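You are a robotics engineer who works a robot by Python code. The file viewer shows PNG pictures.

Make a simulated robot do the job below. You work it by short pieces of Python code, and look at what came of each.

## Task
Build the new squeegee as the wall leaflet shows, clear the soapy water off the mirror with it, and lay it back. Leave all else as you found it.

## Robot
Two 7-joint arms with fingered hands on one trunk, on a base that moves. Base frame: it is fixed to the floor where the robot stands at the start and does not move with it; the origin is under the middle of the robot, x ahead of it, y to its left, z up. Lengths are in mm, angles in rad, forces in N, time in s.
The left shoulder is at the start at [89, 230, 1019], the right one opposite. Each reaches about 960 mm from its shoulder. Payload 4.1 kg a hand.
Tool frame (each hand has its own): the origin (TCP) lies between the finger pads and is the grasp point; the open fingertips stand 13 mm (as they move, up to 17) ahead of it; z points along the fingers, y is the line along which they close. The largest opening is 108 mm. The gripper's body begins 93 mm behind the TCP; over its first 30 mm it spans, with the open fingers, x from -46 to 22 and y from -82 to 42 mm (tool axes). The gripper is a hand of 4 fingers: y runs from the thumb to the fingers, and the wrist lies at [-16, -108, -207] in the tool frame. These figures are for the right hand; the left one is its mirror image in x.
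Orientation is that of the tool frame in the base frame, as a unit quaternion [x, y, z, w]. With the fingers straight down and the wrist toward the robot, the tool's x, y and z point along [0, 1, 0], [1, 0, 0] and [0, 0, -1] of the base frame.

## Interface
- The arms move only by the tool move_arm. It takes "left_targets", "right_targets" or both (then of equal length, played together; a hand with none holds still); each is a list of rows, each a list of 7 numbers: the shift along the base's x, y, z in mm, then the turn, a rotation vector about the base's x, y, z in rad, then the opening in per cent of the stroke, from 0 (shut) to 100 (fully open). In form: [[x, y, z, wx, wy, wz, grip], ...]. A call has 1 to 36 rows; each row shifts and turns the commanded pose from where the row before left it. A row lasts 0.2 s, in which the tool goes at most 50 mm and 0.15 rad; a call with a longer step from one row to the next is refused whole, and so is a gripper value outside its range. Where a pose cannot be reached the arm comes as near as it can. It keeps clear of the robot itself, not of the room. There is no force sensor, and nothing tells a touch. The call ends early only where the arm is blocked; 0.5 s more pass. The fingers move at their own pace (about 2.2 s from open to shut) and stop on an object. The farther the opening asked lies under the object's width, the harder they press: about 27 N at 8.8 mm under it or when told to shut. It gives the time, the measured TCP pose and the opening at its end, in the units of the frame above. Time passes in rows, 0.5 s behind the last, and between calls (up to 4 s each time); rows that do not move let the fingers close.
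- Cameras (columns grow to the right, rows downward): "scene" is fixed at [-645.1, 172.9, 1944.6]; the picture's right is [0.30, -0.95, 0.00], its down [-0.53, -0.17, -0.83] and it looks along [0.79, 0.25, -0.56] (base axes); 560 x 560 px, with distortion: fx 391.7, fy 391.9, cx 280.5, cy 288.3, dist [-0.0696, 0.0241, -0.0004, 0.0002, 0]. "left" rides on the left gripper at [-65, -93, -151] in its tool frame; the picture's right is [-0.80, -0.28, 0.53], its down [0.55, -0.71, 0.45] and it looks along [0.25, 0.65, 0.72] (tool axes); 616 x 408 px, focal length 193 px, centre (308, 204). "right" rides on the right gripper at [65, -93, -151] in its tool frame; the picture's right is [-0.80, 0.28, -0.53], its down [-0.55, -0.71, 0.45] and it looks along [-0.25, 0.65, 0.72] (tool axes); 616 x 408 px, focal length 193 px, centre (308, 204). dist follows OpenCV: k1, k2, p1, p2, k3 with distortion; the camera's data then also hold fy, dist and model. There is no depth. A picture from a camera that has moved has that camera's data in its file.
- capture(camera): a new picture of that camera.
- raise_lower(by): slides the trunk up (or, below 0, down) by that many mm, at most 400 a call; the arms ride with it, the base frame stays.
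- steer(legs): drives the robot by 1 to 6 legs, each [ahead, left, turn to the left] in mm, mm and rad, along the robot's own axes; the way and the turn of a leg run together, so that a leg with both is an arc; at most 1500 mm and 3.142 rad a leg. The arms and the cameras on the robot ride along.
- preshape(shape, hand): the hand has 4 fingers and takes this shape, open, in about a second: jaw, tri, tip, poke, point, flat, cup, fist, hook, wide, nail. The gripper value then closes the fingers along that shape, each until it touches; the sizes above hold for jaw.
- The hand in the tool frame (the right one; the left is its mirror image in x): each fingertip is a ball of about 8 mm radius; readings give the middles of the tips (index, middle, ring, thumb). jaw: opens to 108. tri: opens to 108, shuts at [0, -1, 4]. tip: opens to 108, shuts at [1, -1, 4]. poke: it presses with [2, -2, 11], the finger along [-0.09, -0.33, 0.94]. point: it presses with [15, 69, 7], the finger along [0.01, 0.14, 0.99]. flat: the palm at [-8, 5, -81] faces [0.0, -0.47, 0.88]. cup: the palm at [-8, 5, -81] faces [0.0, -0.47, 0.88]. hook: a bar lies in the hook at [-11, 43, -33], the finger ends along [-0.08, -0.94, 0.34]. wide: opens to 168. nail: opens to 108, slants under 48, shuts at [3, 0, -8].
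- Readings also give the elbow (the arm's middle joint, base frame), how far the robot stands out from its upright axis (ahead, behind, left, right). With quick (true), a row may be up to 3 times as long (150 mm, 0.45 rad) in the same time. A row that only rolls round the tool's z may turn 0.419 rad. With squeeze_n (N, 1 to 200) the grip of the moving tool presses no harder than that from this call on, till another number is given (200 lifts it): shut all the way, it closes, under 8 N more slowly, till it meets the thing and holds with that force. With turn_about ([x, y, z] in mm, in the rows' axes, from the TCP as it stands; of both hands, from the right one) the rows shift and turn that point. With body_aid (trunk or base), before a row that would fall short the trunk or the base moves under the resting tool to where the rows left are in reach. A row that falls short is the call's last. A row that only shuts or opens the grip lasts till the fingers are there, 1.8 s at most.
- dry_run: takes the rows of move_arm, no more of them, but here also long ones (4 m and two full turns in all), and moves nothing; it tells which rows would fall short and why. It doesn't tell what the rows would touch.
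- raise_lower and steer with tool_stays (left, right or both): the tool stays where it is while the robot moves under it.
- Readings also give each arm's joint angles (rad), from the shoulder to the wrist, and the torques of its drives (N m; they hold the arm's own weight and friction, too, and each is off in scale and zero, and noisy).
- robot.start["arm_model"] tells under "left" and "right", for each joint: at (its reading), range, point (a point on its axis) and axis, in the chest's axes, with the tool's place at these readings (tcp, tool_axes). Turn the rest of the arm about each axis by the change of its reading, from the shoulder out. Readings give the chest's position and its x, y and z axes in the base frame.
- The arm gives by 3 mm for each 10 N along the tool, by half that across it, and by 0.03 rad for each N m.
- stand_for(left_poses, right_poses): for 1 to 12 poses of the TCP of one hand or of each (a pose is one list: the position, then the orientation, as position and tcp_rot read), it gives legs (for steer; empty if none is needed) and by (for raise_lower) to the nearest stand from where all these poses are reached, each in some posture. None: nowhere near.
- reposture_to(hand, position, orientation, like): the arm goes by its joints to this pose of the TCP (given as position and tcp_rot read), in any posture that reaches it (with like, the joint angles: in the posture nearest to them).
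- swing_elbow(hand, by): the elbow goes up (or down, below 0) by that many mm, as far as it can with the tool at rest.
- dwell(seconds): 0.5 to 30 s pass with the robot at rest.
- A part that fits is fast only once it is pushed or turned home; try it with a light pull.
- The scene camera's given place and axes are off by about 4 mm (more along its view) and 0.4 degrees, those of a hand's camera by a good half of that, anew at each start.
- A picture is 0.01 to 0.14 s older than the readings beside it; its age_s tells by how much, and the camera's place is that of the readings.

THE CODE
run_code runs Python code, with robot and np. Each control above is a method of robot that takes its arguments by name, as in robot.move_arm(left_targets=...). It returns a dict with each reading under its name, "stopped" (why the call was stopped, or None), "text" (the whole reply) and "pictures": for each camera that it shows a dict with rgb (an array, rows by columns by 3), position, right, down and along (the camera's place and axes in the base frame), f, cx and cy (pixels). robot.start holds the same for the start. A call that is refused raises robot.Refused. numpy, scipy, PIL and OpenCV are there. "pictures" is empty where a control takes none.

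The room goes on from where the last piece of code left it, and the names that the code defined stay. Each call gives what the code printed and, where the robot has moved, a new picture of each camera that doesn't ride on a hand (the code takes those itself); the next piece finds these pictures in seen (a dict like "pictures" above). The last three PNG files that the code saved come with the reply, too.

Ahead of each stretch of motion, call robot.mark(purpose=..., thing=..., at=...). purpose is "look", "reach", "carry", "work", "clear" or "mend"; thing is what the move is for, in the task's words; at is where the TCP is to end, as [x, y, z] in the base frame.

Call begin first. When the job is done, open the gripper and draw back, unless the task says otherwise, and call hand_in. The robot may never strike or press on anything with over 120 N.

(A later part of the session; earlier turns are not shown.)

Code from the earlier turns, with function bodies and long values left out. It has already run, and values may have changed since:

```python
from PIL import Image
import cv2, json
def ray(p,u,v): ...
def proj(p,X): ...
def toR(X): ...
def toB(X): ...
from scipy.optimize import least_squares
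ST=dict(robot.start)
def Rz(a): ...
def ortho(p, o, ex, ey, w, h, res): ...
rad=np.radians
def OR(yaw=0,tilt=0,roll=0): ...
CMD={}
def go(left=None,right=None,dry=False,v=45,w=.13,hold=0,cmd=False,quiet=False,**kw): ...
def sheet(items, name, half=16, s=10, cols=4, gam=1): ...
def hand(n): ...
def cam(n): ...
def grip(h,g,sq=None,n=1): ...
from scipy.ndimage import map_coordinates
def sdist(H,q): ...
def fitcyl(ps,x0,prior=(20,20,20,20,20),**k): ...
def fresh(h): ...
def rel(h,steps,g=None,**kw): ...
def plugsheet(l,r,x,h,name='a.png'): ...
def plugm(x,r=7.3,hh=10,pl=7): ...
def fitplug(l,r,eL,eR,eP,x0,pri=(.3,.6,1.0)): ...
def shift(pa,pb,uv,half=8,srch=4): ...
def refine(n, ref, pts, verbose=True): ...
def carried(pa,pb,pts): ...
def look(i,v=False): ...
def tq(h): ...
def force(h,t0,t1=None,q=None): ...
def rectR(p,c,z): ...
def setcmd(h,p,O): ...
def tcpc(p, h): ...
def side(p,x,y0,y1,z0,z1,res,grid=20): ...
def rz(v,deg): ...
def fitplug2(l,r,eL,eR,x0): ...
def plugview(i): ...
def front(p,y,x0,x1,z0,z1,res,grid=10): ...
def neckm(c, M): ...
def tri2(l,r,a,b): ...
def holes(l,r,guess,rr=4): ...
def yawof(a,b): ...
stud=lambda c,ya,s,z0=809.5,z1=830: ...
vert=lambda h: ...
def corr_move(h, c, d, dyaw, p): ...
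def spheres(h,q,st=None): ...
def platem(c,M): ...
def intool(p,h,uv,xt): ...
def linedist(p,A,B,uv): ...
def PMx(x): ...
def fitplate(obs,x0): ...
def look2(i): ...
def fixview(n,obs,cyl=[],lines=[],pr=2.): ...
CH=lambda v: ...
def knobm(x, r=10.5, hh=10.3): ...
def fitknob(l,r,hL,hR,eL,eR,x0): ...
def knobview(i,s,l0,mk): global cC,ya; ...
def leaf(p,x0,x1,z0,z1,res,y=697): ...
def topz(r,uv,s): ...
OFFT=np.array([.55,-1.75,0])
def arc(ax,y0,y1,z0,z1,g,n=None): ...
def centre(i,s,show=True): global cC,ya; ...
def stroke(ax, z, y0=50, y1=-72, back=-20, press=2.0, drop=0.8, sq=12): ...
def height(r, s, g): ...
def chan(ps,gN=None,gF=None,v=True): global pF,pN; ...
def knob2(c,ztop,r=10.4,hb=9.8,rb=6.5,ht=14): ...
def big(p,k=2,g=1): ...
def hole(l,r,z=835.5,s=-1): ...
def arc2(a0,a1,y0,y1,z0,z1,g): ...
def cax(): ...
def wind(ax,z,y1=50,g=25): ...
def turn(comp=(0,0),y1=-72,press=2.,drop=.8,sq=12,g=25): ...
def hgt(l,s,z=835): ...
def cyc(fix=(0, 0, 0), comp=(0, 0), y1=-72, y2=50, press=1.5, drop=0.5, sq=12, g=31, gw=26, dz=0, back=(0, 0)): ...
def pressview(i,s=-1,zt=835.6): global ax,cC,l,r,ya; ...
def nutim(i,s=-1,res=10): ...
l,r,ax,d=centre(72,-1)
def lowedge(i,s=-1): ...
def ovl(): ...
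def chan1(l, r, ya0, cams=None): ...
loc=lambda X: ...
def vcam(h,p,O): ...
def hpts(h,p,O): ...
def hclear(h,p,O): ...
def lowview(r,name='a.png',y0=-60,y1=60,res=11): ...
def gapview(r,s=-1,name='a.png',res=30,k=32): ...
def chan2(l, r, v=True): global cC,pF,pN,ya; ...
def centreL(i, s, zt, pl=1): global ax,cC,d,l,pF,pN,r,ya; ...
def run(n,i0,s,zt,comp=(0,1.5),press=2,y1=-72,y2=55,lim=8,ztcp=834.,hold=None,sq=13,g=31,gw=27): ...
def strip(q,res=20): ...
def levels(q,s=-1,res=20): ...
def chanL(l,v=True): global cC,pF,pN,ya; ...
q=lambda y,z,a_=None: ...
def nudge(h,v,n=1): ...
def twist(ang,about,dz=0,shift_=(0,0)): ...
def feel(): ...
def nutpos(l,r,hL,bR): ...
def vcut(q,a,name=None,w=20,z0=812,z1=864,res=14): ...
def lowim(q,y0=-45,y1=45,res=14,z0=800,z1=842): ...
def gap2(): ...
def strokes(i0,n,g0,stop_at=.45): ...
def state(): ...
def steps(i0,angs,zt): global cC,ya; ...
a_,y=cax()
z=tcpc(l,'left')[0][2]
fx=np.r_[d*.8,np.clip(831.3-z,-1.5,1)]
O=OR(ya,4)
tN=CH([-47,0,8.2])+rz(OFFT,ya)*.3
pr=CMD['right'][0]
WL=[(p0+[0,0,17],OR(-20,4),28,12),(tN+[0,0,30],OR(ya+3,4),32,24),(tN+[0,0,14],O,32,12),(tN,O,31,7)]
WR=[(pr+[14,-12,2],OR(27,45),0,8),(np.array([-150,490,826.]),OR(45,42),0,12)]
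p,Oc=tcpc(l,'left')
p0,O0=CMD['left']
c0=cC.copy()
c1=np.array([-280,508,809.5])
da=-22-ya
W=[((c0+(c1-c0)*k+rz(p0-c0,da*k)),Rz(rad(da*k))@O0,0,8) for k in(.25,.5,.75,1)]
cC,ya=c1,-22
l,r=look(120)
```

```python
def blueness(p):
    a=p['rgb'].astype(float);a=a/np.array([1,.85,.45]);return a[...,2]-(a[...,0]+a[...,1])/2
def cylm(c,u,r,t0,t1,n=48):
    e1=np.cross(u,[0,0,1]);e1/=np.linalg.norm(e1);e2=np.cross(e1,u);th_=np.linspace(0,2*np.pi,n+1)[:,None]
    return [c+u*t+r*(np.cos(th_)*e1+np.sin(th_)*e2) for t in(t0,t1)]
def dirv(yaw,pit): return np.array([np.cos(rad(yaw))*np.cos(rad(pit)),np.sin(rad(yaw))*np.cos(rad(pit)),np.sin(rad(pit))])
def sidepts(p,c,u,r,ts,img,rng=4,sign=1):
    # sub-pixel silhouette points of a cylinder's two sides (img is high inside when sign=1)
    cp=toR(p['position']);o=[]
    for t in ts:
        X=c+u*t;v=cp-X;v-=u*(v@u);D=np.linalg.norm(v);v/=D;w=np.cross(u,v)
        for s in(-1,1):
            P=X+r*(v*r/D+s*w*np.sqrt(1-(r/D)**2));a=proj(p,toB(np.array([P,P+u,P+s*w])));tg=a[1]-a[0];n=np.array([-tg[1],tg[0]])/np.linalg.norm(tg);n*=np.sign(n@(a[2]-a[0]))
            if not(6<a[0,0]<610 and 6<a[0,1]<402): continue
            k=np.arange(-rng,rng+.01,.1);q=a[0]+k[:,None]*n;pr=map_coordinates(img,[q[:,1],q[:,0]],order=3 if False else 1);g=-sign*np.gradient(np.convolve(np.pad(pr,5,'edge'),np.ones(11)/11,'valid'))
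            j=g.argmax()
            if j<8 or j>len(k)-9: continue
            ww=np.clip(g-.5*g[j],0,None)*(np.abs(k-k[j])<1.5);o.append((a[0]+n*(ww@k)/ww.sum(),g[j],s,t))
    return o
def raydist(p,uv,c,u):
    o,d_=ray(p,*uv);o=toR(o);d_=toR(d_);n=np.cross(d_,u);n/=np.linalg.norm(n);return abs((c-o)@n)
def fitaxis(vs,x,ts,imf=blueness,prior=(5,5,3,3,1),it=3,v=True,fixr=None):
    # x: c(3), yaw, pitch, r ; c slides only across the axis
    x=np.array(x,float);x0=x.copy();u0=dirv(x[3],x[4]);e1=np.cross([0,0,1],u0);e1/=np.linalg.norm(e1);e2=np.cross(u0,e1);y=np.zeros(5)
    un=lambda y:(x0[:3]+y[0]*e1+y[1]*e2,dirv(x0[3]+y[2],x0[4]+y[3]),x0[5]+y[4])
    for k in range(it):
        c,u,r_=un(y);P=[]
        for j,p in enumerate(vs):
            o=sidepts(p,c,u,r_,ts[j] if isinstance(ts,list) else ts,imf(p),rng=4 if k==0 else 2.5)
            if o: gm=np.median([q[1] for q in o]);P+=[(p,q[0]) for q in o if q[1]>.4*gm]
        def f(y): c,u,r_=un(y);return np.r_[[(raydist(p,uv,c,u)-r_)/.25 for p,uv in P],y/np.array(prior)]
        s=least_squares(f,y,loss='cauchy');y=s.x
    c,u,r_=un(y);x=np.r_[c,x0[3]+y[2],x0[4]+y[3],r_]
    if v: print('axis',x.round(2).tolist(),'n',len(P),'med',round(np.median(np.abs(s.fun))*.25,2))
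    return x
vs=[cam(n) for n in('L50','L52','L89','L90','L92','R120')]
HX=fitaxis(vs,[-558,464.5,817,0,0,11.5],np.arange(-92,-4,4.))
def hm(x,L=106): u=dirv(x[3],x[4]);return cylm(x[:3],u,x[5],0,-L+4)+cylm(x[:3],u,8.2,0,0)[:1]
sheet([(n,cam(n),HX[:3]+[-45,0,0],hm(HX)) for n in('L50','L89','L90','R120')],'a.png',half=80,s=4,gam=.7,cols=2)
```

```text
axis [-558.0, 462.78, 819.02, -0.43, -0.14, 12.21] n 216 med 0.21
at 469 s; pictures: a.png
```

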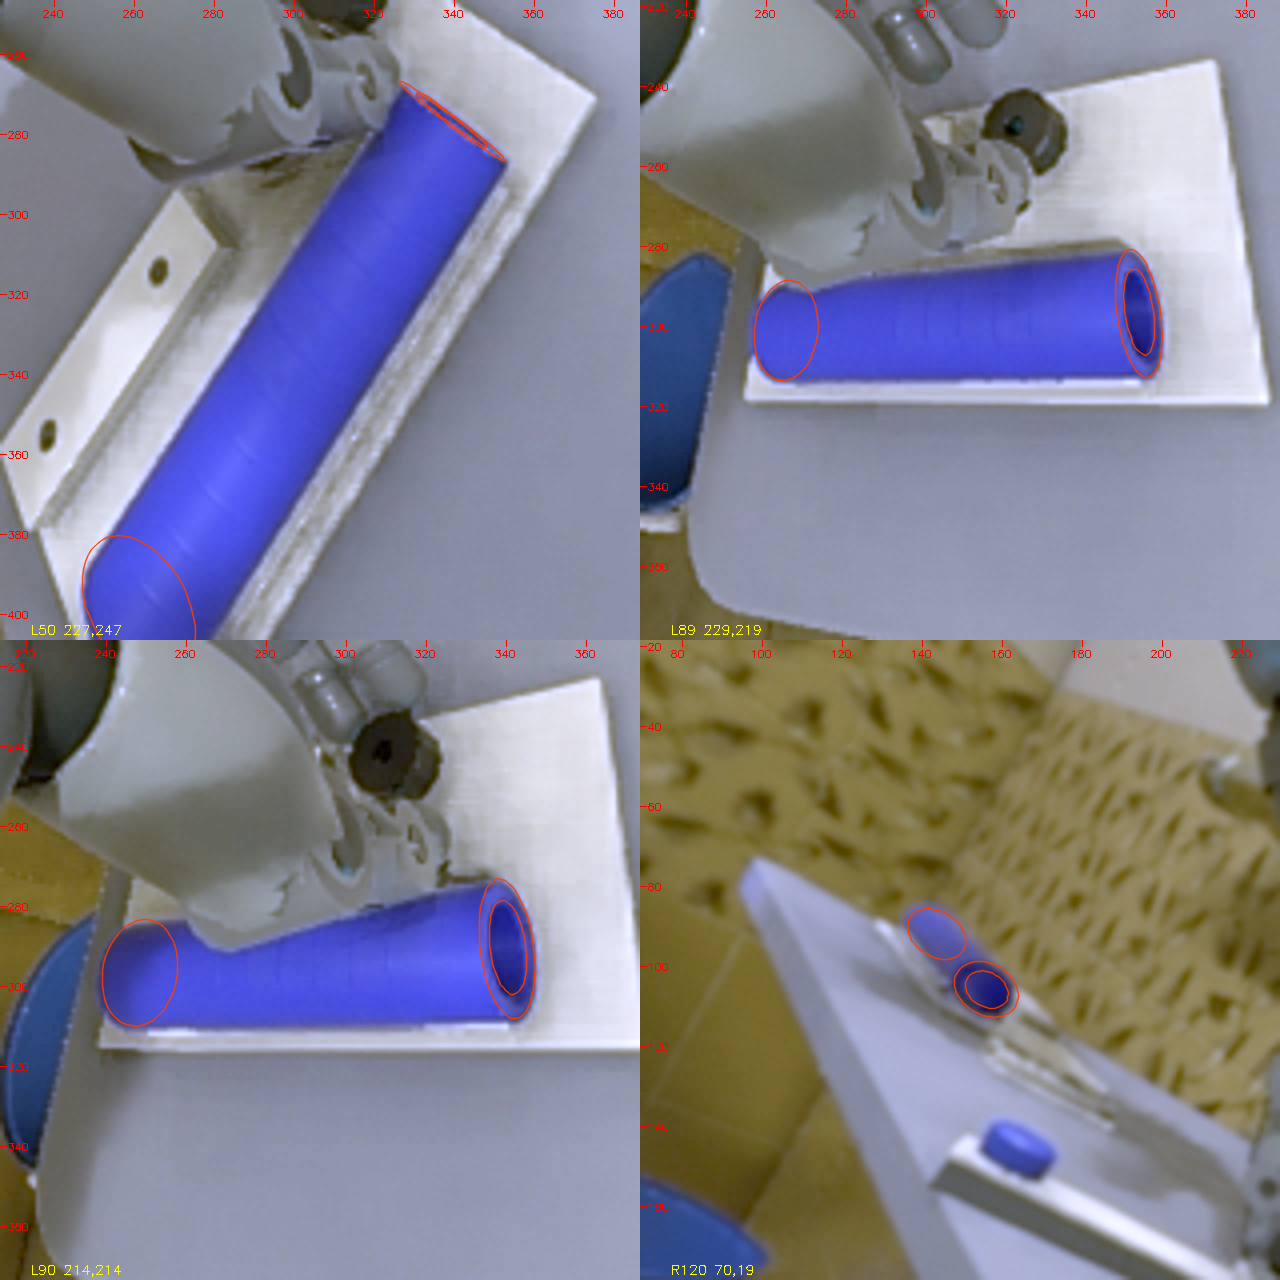

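```python
OH=OR(-.4,4);tH=HX[:3]+dirv(-.4,0)*-54+[0,.3,2.8];print(tH)
OB=OR(ya+96,40);mid=np.array([-9.4,5.2,2.]);tB=CH([20,0,17])-OB@mid;print(tB,[loc(tB+OB@np.array(t)) for t in ST['right_fingertips']])
robot.mark(purpose='reach',thing='handle',at=list(toB(tH)))
p0=CMD['left'][0]
WL=[(p0+[0,0,24],OR(-21,4),31,14),(p0+[-40,-8,48],OR(-18,4),32,34),(tH+[50,8,52],OR(-4,4),32),(tH+[5,0,40],OH,32,32),(tH+[0,0,28],OH,32,14)]
WR=[(tB+rz([60,0,6],ya),OR(ya+88,40),0,20),(tB+rz([10,0,0],ya),OB,0,12)]
go(left=WL,right=WR,cmd=True,dry=True)
go(left=WL,right=WR,cmd=True,hold=1)
l,r=look(121);p,Oc=tcpc(l,'left');print('tcp',p);pr_,Or_=tcpc(r,'right');print([loc(pr_+Or_@np.array(t)) for t in ST['right_fingertips']])
HX=fitaxis(vs+[l],HX,np.arange(-92,-4,4.))
Image.fromarray(np.vstack([big(l),big(r)])).save('b.png')
sheet([('L',l,HX[:3]+[-45,0,0],hm(HX)),('R',r,CH([-15,0,5]),ovl())],'a.png',half=70,s=5,gam=.6,cols=2)
```

```text
[-612.   463.5  821.8]
[-258.1  487.7  824.7] [array([ 19.7, -18.4,  15.2]), array([22.6, -0.1, 14. ]), array([20.1, 17.4, 17.6]), array([ 26.1, -10.2,  11. ])]
left model end q [1.15, 0.98, -2.03, 2.04, 0.03, -1.04, 2.12] err 0.0 elbow [-894.  280. 1250.] min clear (29, 'fing', 'table', [-324.0, 525.0, 815.0])
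right model end q [0.56, 0.87, -1.28, 1.29, 0.0, 0.74, 0.77] err 0.0 elbow [  87.  181. 1091.] min clear (45, 'fing', 'table', [-249.0, 484.0, 825.0])
11 rows ['every row is in reach']
left at [-610.8  463.4  853.5] err [ 1.2 -0.   3.7] rot err deg [ 0.   0.1 -0.1] gap 32.6 q [1.148, 0.981, -2.019, 2.054, 0.026, -1.068, 2.108] clear (71, 'fing', 'table')
right at [-248.6  484.5  824.9] err [0.2 0.4 0.2] rot err deg [ 0.1 -0.1  0.1] gap 0.0 q [0.555, 0.871, -1.285, 1.295, 0.01, 0.737, 0.757] clear (48, 'fing', 'table')
["left joints allow a turn about the tool's z of: [6.283, -1.571]", "right joints allow a turn about the tool's z of: [3.665, -4.363]"]
tcp [-610.6  463.3  853.4]
[array([ 29.2, -18.9,  15. ]), array([31.9, -0.6, 13.8]), array([29.4, 17. , 17.5]), array([ 35.5, -10.6,  10.8])]
axis [-558.01, 460.16, 822.26, -1.32, 1.99, 10.84] n 270 med 0.35
at 476 s; pictures: scene, b.png, a.png
```

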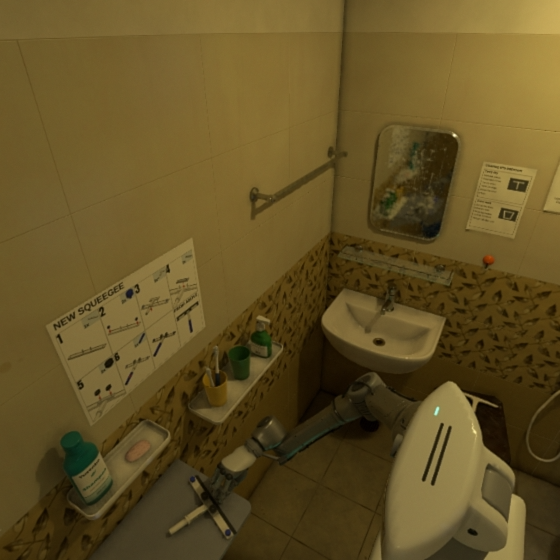

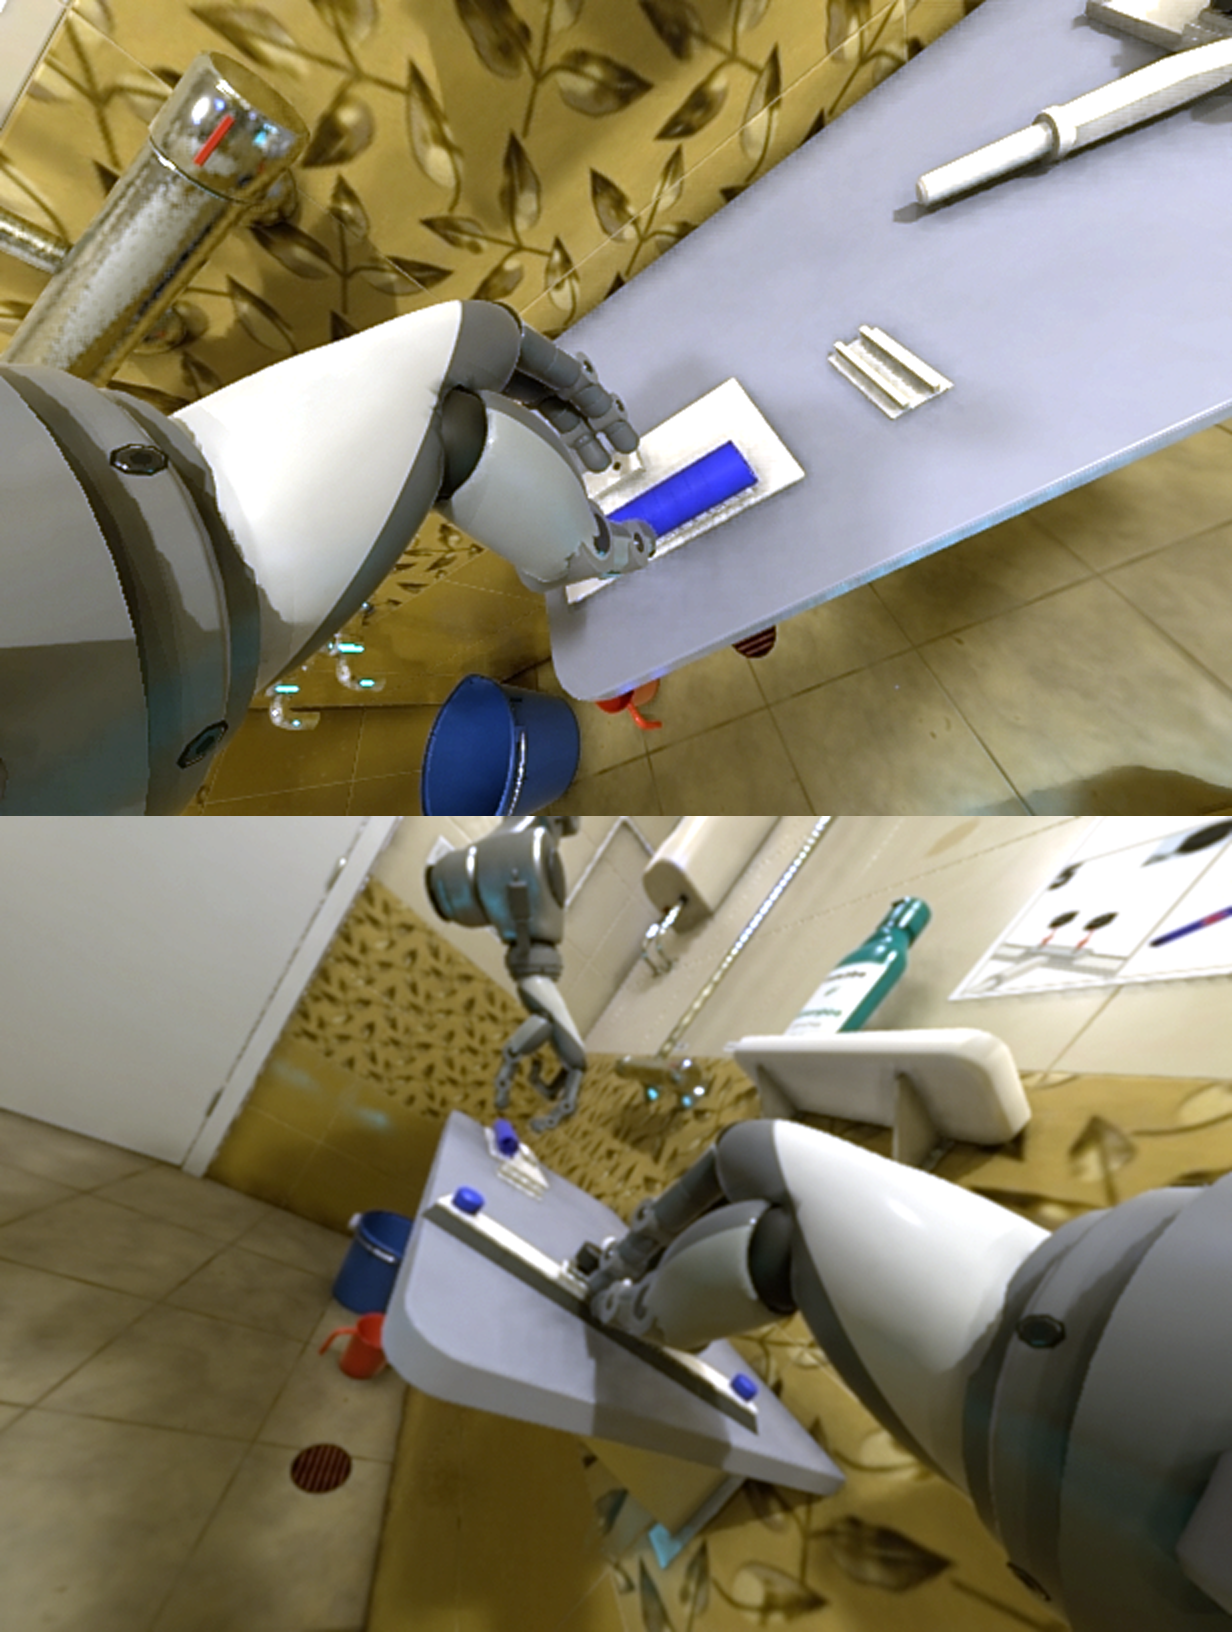

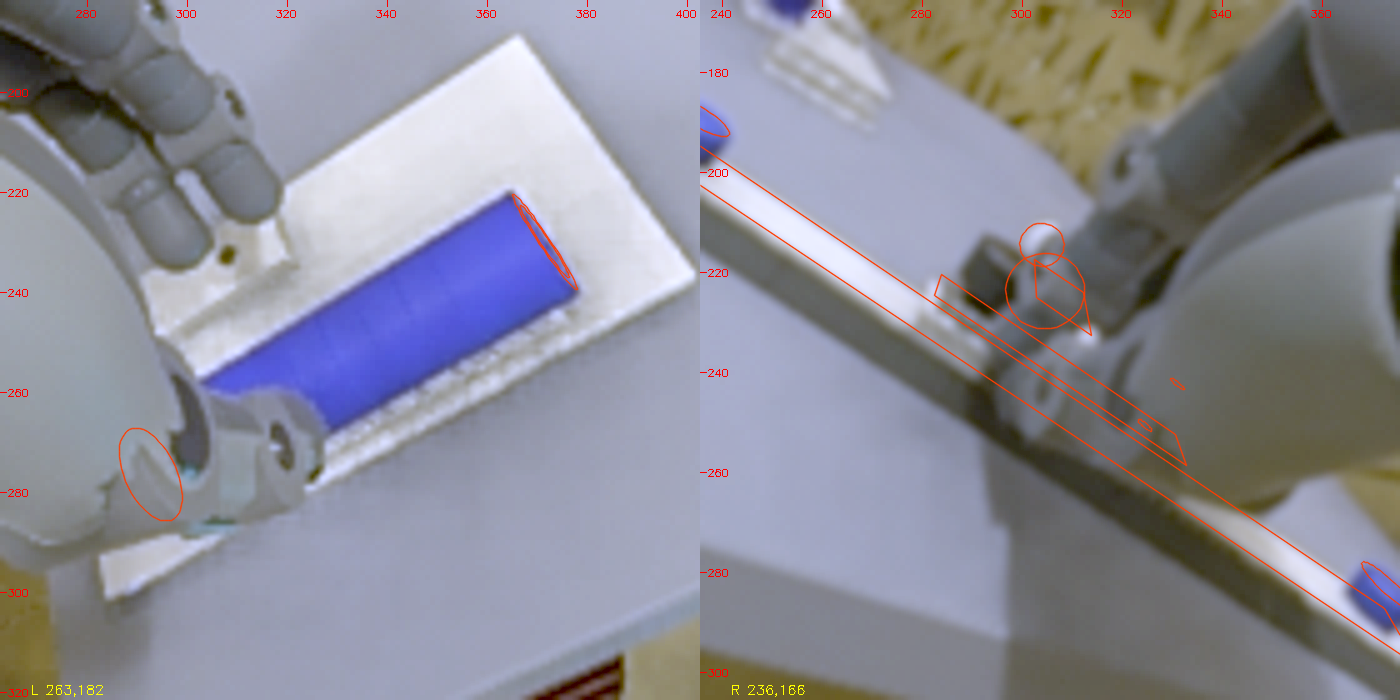

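```python
H1=np.array([-558.0,462.78,819.02,-.43,-.14,12.21])
for n in('L121','R121','R120','L89','L90'): refine(n,0,0,True)
sheet([(n,cam(n),H1[:3],hm(H1)[:1]+hm(H1)[2:]) for n in('L50','L89','L90','L121','R120','R121')],'a.png',half=20,s=11,gam=.6,cols=3)
```

```text
L121 78 [ 0.1 -0.4 -0.6  1.   1.2  0.5] 0.06668304479312326
R121 33 [ 0.   0.   0.7  1.  -0.2  0.2] 0.05907397067619513
R120 34 [-1.3 -2.   1.1 -0.7 -0.2  2.7] 0.09504470984757774
L89 57 [-0.   0.7  0.  -0.6 -0.8  0.7] 0.06431479285380703
L90 48 [ 0.  -0.1  1.  -3.1  0.4  0.8] 0.06958904547751388
at 476 s; pictures: a.png
```

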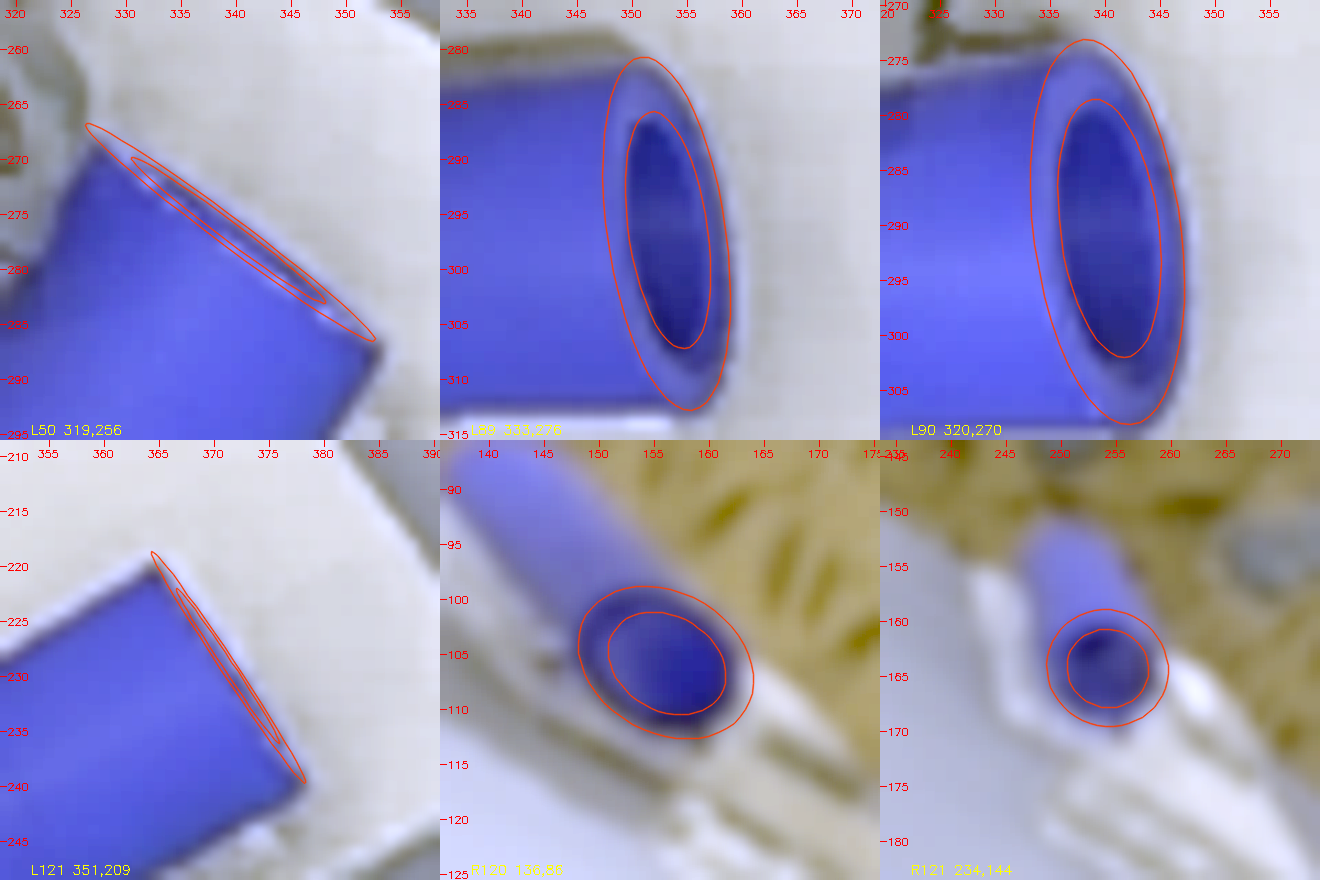

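```python
HX=np.array([-558.3,462.5,818.2,-.4,0,11.5])
CMD['left']=(tcpc(l,'left')[0],CMD['left'][1]);p0=CMD['left'][0]
go(left=[(p0+[-.5,0,-18],None,32,10),(p0+[-.5,0,-32],None,32,6)],cmd=True,hold=1)
l,r=look(122);p,Oc=tcpc(l,'left');print('tcp',p,[(p+Oc@np.array(t)).round(1) for t in ST['left_fingertips']]);l122=l
if abs(p[1]-463.2)<2 and 819.5<p[2]<823.2:
    grip('left',0,18);l123,_=look(123)
    robot.mark(purpose='carry',thing='handle',at=list(toB(CH([-190,0,9]))))
    p0=CMD['left'][0];go(left=[(p0+[0,0,8],None,0,8),(p0+[0,0,24],None,0,12)],cmd=True)
    l,r=look(124);print(ST['left_fingertips'])
    sheet([('122',l122,(335,235),hm(HX)),('123',l123,(335,235),hm(HX)),('124',l,(335,235),[carried(l123,l,m) for m in hm(HX)]),('R',r,toR(toB(tcpc(l,'left')[0])),[carried(l123,l,m) for m in hm(HX)])],'a.png',half=56,s=6,gam=.6,cols=2)
```

```text
left at [-609.   463.4  820.7] err [ 2.1  0.1 -0.7] rot err deg [ 0.   0.1 -0.1] gap 32.6 q [1.1, 0.937, -2.025, 1.972, -0.017, -1.04, 2.136] clear (38, 'fing', 'table')
["left joints allow a turn about the tool's z of: [6.109, -1.571]"]
tcp [-610.6  463.4  821.2] [array([-600.6,  487.5,  818.8]), array([-618.7,  488.2,  818.2]), array([-637.6,  451.9,  880.6]), array([-613.9,  438.6,  816.4])]
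left gap 19.9 at [-609.3  462.9  820.7] tips [[-9.2, 17.7, 4.3], [10.2, 17.0, 4.7], [27.3, -7.9, -64.8], [0.8, -17.8, 2.8]]
left at [-611.   463.   844.6] err [ 0.1 -0.4 -0.8] rot err deg [ 0.   0.1 -0.1] gap 18.5 q [1.136, 0.965, -2.028, 2.028, 0.01, -1.059, 2.122] clear (61, 'fing', 'table')
["left joints allow a turn about the tool's z of: [6.283, -1.571]"]
[[-9.2, 17.7, 4.3], [11.1, 16.0, 3.6], [26.8, -4.4, -70.6], [0.8, -17.8, 2.8]]
at 486 s; pictures: scene, a.png
```

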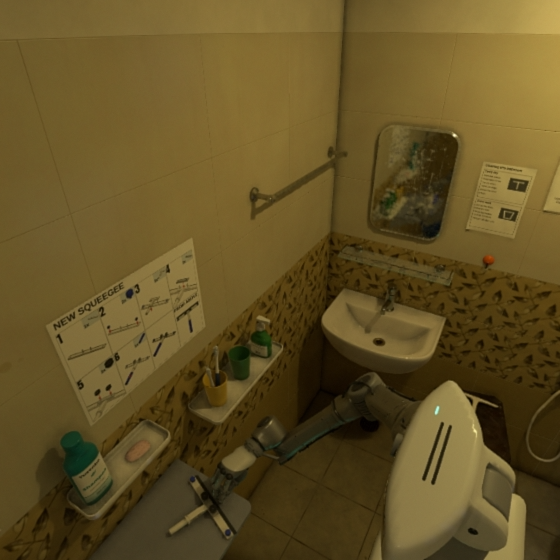

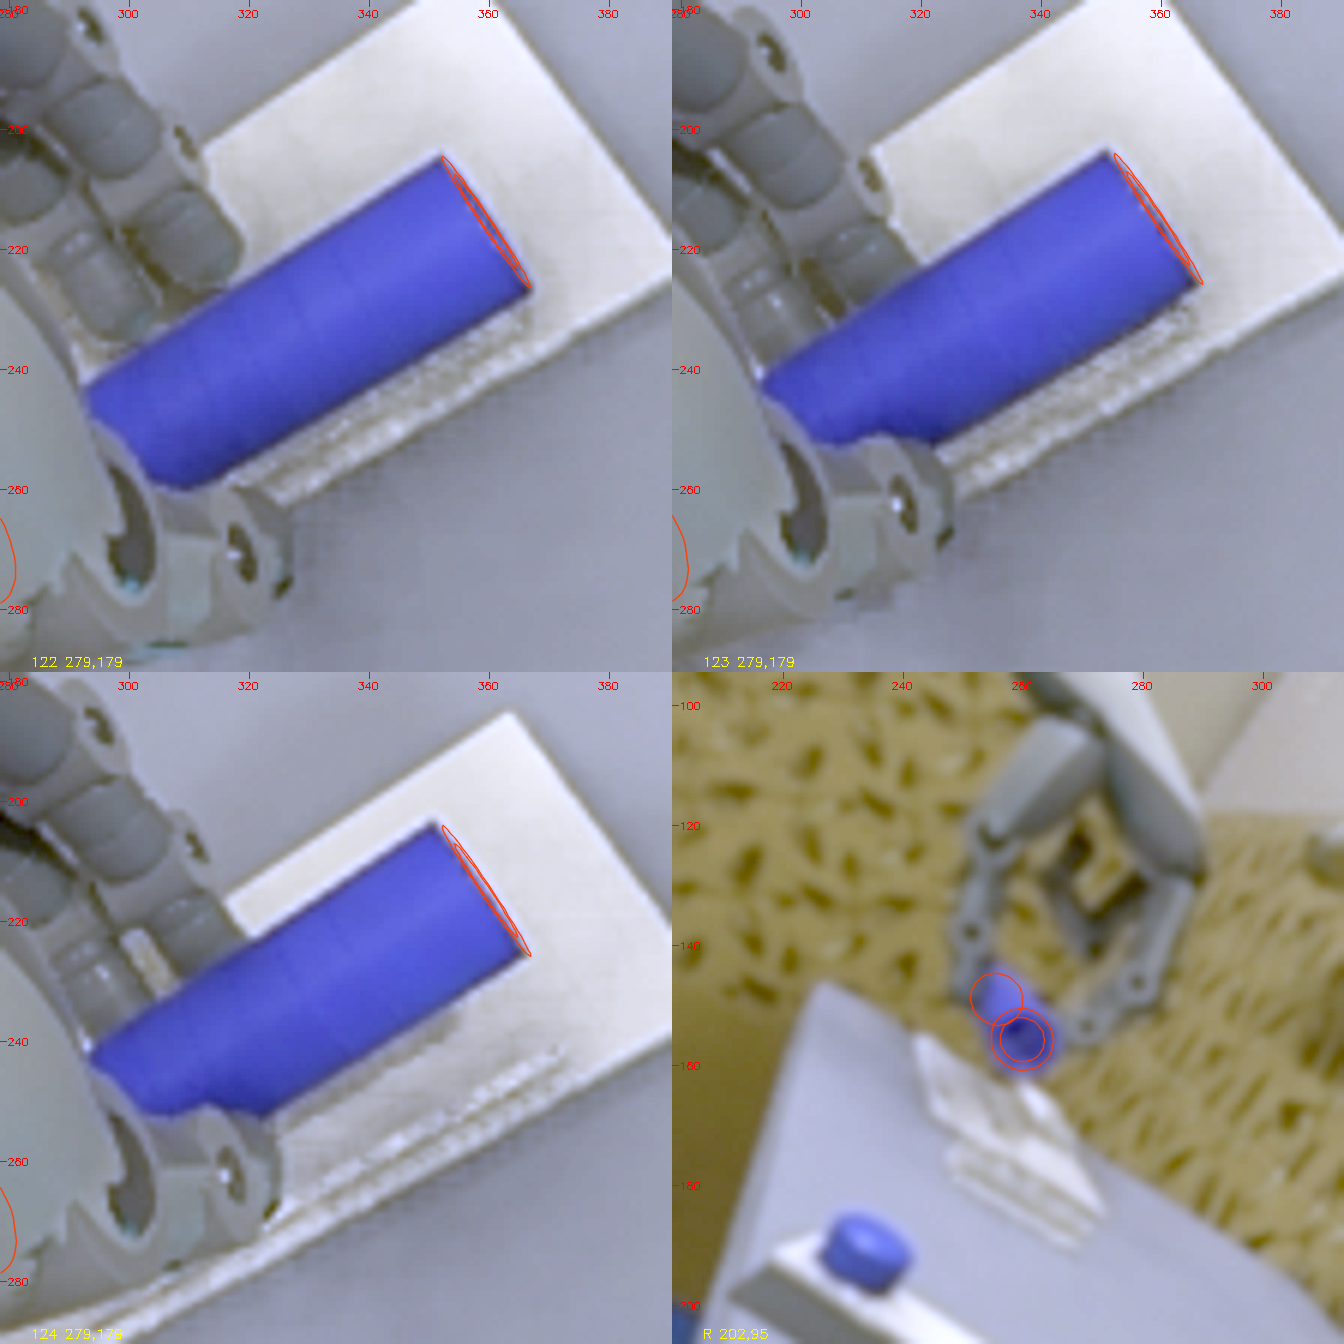

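```python
p,Oc=tcpc(l,'left');p3,O3=tcpc(l123,'left')
HT=(HX[:3]+[0,0,1.3]-p3)@O3;HU=dirv(-.4,0)@O3;print('open end in tool',HT,HU)
CMD['left']=(p,CMD['left'][1])
OI=OR(ya,4);tI=CH([-137,0,6.2])-OI@HT;print(tI)
WL=[(p+[45,30,4],OR(-7,4),0,26),(tI+rz([-22,-6,18],ya),OR(ya+2,4),0,30),(tI+rz([-6,0,2],ya),OI,0,12),(tI,OI,0,6)]
WR=[(CMD['right'][0]+rz([-6.5,.8,0],ya),None,0,2)]
go(left=WL,cmd=True,dry=True)
go(left=WL,right=WR,cmd=True,hold=1)
l,r=look(125);p,Oc=tcpc(l,'left');he=p+Oc@HT;hu=Oc@HU;print('open end',loc(he),rz(hu,-ya))
def hov(he,hu): return cylm(he,hu,11.5,0,-100)+cylm(he,hu,8.2,0,0)[:1]
def spg(z=5.7,y=0): return cylm(CH([0,y,z]),rz([1,0,0],ya),8,-74,-124)+cylm(CH([0,y,z]),rz([1,0,0],ya),11.5,-71,-71)[:1]
Image.fromarray(np.vstack([big(l),big(r)])).save('b.png')
sheet([('L',l,CH([-118,0,5]),hov(he,hu)+spg()),('R',r,CH([-118,0,5]),hov(he,hu)+spg())],'a.png',half=48,s=7,gam=.6,cols=2)
```

```text
open end in tool [-52.6  -0.3   1.4] [-1.  0. -0.]
[-455.5  575.4  817.1]
left model end q [1.25, 0.58, -2.01, 1.51, 0.18, -0.63, 1.89] err 0.0 elbow [-759.  351. 1222.] min clear (31, 'fing', 'table', [-455.0, 575.0, 817.0])
10 rows ['every row is in reach']
left at [-455.3  574.8  817.4] err [ 0.2 -0.6  0.3] rot err deg [0.1 0.2 0.1] gap 19.0 q [1.26, 0.595, -2.007, 1.55, 0.182, -0.656, 1.878] clear (34, 'fing', 'table')
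right at [-253.4  487.6  824.6] err [ 1.2  0.5 -0.1] rot err deg [ 0.1 -0.1  0.1] gap 0.0 q [0.564, 0.867, -1.285, 1.304, 0.007, 0.723, 0.766] clear (47, 'fing', 'table')
["left joints allow a turn about the tool's z of: [1.92, -2.443]", "right joints allow a turn about the tool's z of: [3.665, -4.363]"]
open end [-137.7   -0.7    6.2] [ 1.  0. -0.]
at 492 s; pictures: scene, b.png, a.png
```

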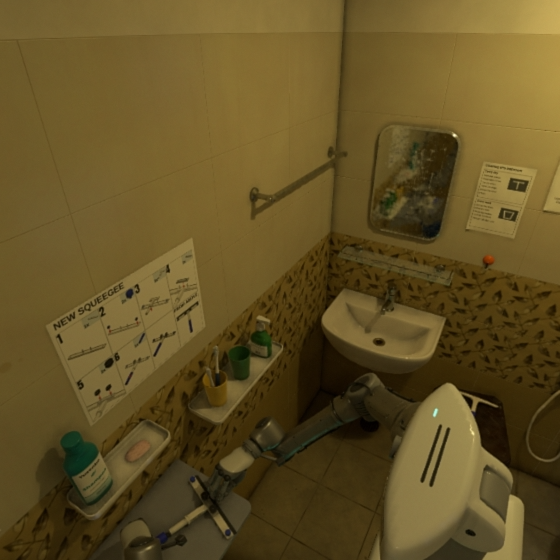

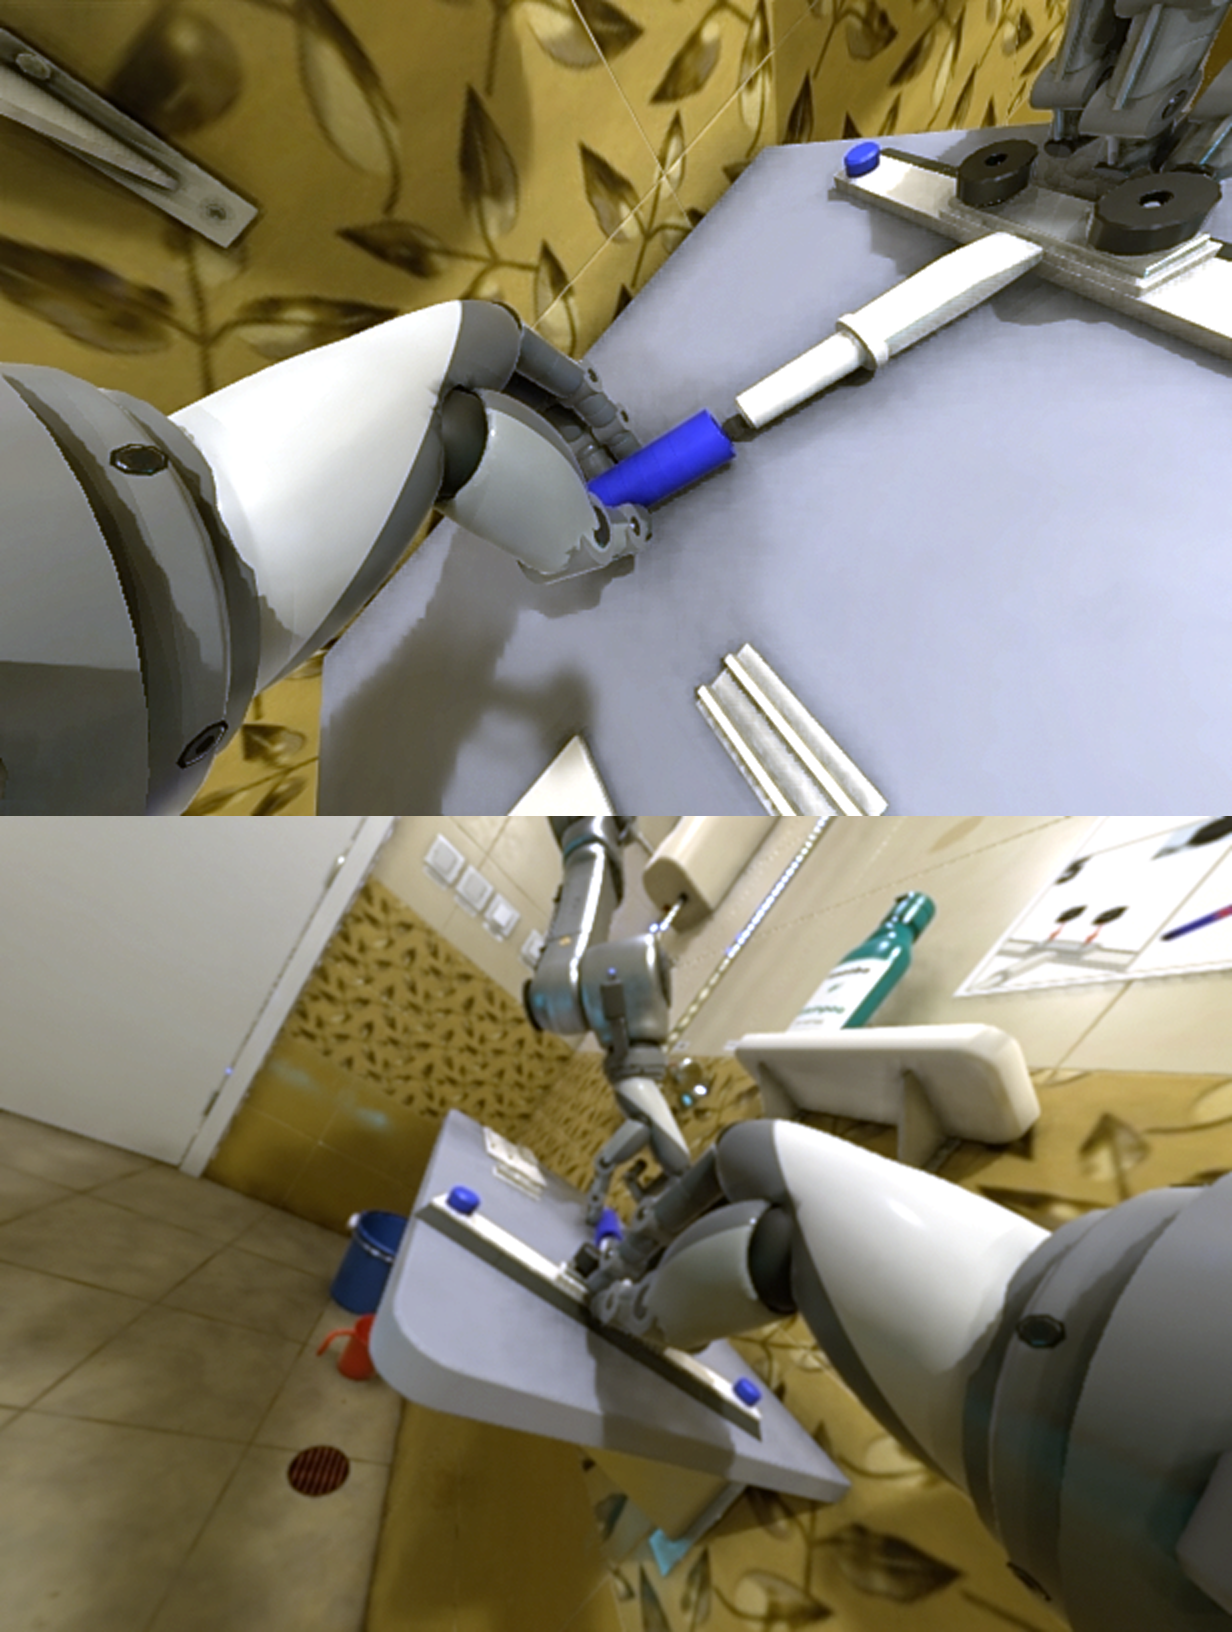

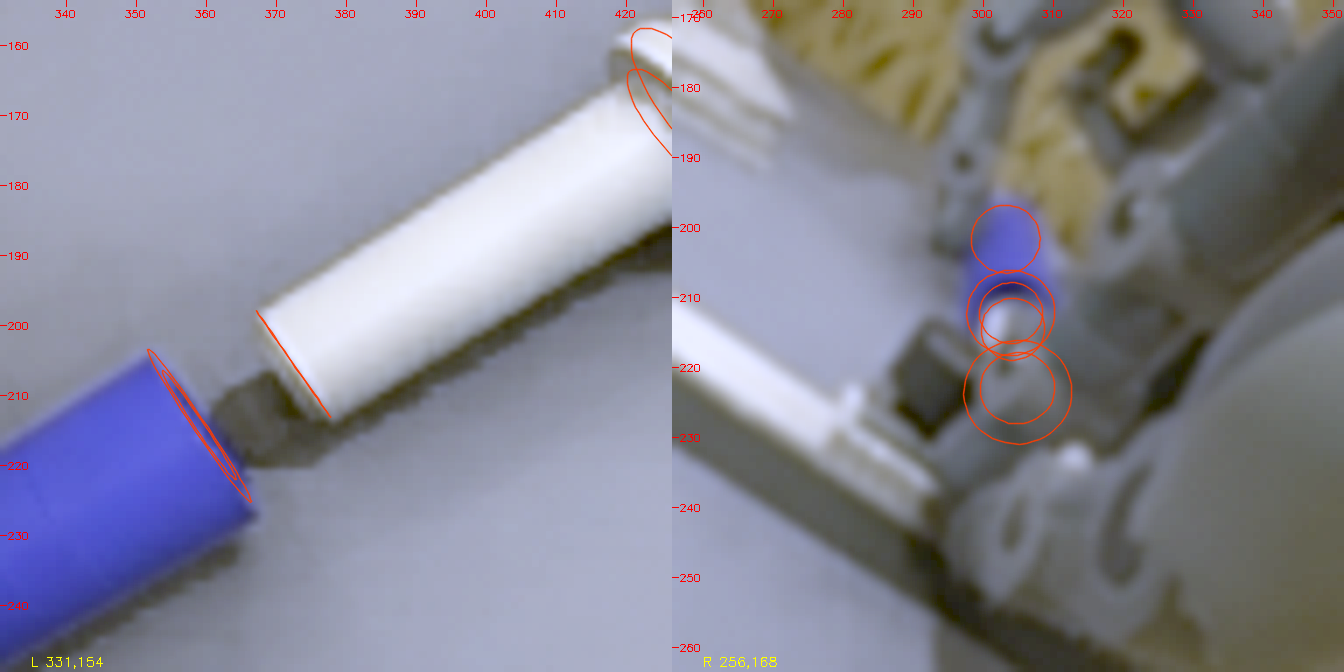

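```python
lum=lambda p:p['rgb'].astype(float)[...,:2].sum(2)
def show_loc(x): return 'at',loc(x[:3]).round(2).tolist(),'yaw',round(x[3]-ya,2),'pitch',round(x[4],2),'r',round(x[5],2)
S0=np.r_[CH([-124,0,5.7]),ya,0,8]
for nm,v_,pr in(('L125+L121',[l,cam('L121')],(3,3,2,2,.5)),('L125',[l],(3,.01,2,.01,.5)),('L121',[cam('L121')],(3,.01,2,.01,.5))):
    x=fitaxis(v_,S0,np.arange(3,46,2.),lum,pr,v=False);print(nm,show_loc(x))
    if '+' in nm: SP=x
Hh=np.r_[he,ya,0,11.5]
for nm,v_,ts,pr in(('L',[l],[np.arange(-40,-1,1.5)],(3,.01,2,.01,.5)),('L+R',[l,r],[np.arange(-40,-1,1.5),np.arange(-40,-1,2.)],(3,3,2,2,.5))):
    x=fitaxis(v_,Hh,ts,blueness,pr,v=False);print(nm,show_loc(x))
HF=x
for n in('L122','L123','L124'):
    q=cam(n);p_,O_=tcpc(q,'left');x=fitaxis([q],np.r_[p_+O_@HT-[0,0,1.3],-.4,0,11.5],np.arange(-40,-1,1.5),blueness,(3,.01,2,.01,.5),v=False);print(n,(x[:3]-p_)@O_,x[3:])
q=l;p_,O_=tcpc(q,'left');x=fitaxis([q],np.r_[p_+O_@HT-[0,0,1.3],ya,0,11.5],np.arange(-40,-1,1.5),blueness,(3,.01,2,.01,.5),v=False);print('now',(x[:3]-p_)@O_,x[3]-ya,x[4:])
def sp2(x): u=dirv(x[3],x[4]);return cylm(x[:3],u,x[5],0,50)
sheet([('R',r,CH([-130,0,5]),[]),('R',r,CH([-130,0,5]),hov(HF[:3],dirv(*HF[3:5]))+sp2(SP)[:1]),('R121',cam('R121'),CH([-130,0,5]),[]),('R121',cam('R121'),CH([-130,0,5]),sp2(SP))],'a.png',half=18,s=16,gam=.6,cols=2)
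```

```text
L125+L121 ('at', [-124.0, -0.91, 6.02], 'yaw', np.float64(-0.23), 'pitch', np.float64(-0.1), 'r', np.float64(7.69))
L125 ('at', [-124.0, -0.7, 5.7], 'yaw', np.float64(-0.28), 'pitch', np.float64(0.0), 'r', np.float64(7.79))
L121 ('at', [-124.0, 0.27, 5.7], 'yaw', np.float64(-0.55), 'pitch', np.float64(-0.0), 'r', np.float64(7.22))
L ('at', [-137.75, -3.04, 6.2], 'yaw', np.float64(-0.55), 'pitch', np.float64(-0.0), 'r', np.float64(11.76))
L+R ('at', [-137.75, 10.72, -13.73], 'yaw', np.float64(-3.35), 'pitch', np.float64(4.81), 'r', np.float64(13.51))
L122 [-52.6  -1.3   2.6] [-0.6 -0.  10.8]
L123 [-52.6  -0.2   2.7] [-0.2  0.  11.1]
L124 [-52.6   0.5   2.7] [ 0.8 -0.  10.9]
now [-52.6  -1.8   2.6] -0.722398689909749 [-0.  11.9]
at 492 s; pictures: a.png
```

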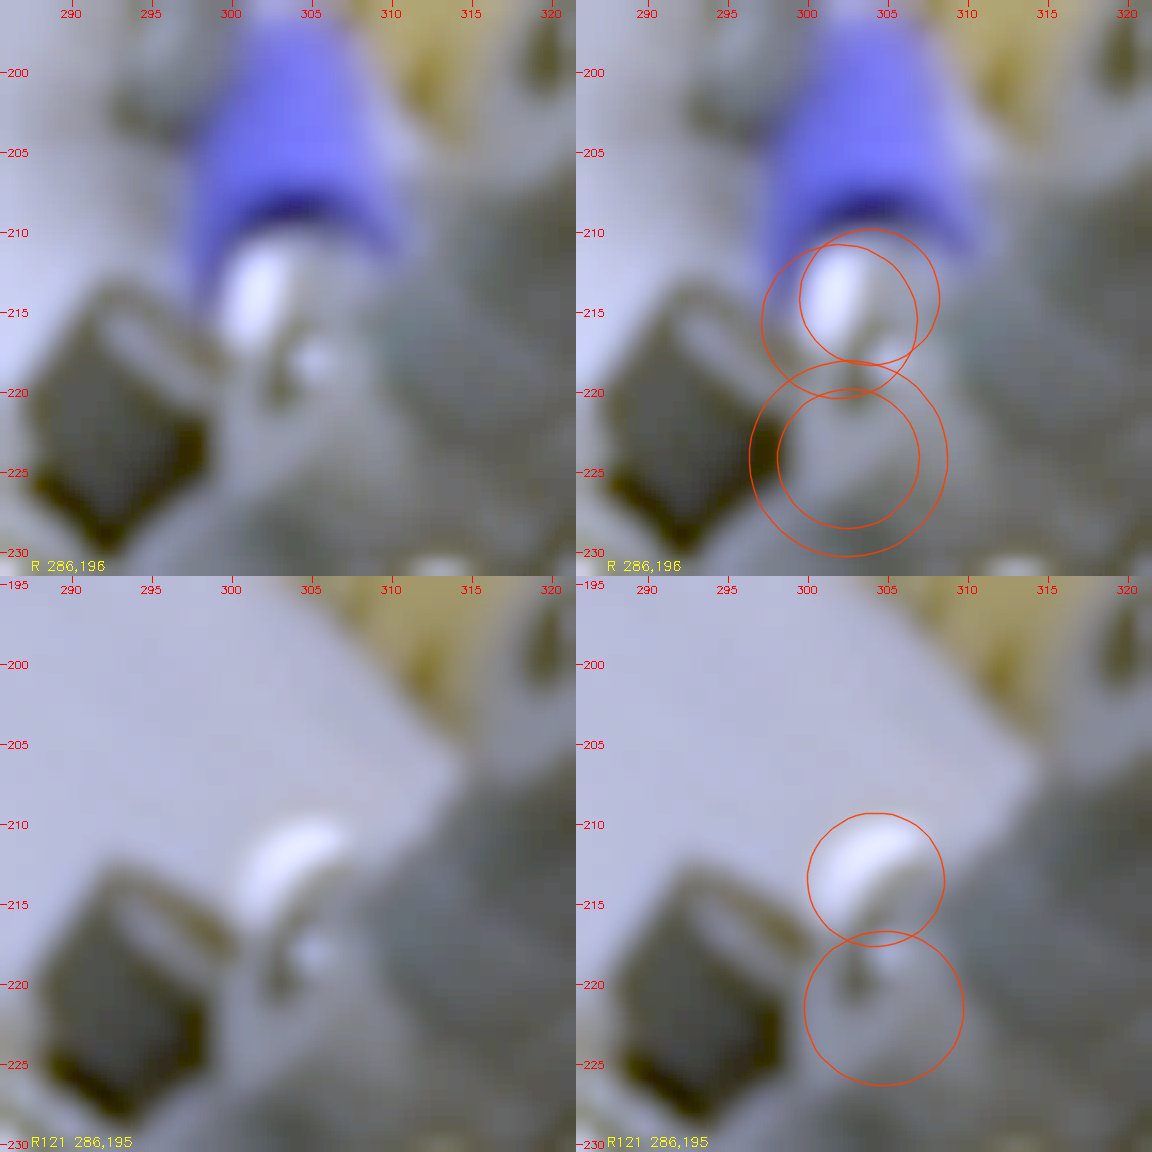

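```python
robot.mark(purpose='work',thing='handle',at=list(toB(CH([-124,0,8]))))
p0=CMD['left'][0]
go(left=[(p0+rz([10.5,.9,.4],ya),None,0,5)],right=[(CMD['right'][0]+rz([-2.5,0,0],ya),None,0,2)],cmd=True,hold=1)
l,r=look(126);p,Oc=tcpc(l,'left');he=p+Oc@HT-[0,0,1.3];hu=Oc@HU;print('open end',loc(he))
pr_,Or_=tcpc(r,'right');print([loc(pr_+Or_@np.array(t)) for t in ST['right_fingertips']])
def unroll(q,x0=-170,x1=-70,w=18,res=12,z=5.8):
    c=CH([0,-.7,z]);u=rz([1,0,0],ya);v=toR(q['position'])-c;v-=u*(v@u);v/=np.linalg.norm(v);e=np.cross(v,u)
    im=ortho(q,c+u*x0+e*w,u,-e,x1-x0,2*w,res).astype(float);o=np.ascontiguousarray(((im/[1,.85,.45]/np.percentile(im[...,0],99)).clip(0,1)**.6*255).astype(np.uint8))
    for t in(-11.5,-7.8,0,7.8,11.5):
        for x in range(0,o.shape[1],30): cv2.line(o,(x,int((w-t)*res)),(x+5,int((w-t)*res)),(255,0,0),1)
    for x in range(int(np.ceil(x0/10)*10),x1,10): cv2.putText(o,str(x),(int((x-x0)*res)-15,12),0,.4,(255,0,0));cv2.line(o,(int((x-x0)*res),14),(int((x-x0)*res),24),(255,0,0),1)
    return o
Image.fromarray(unroll(l)).save('a.png')
sheet([('R',r,CH([-126,0,5]),[]),('L',l,CH([15,0,17]),[])],'b.png',half=40,s=8,gam=.6,cols=2)
```

```text
left at [-446.1  571.7  816.6] err [-0.7 -0.7 -0.9] rot err deg [0.1 0.2 0.1] gap 19.5 q [1.267, 0.572, -2.018, 1.548, 0.185, -0.67, 1.897] clear (35, 'fing', 'table')
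right at [-257.7  489.2  823.3] err [-0.8  1.1 -1.4] rot err deg [ 0.1 -0.1  0.1] gap 0.0 q [0.565, 0.86, -1.286, 1.297, 0.009, 0.723, 0.764] clear (48, 'fing', 'table')
["left joints allow a turn about the tool's z of: [1.92, -2.443]", "right joints allow a turn about the tool's z of: [3.665, -4.363]"]
open end [-126.7   -0.3    4.6]
[array([ 20.1, -17.6,  14.7]), array([22.9,  0.7, 13.5]), array([20.4, 18.2, 17.2]), array([26.4, -9.3, 10.5])]
at 494 s; pictures: scene, a.png, b.png
```

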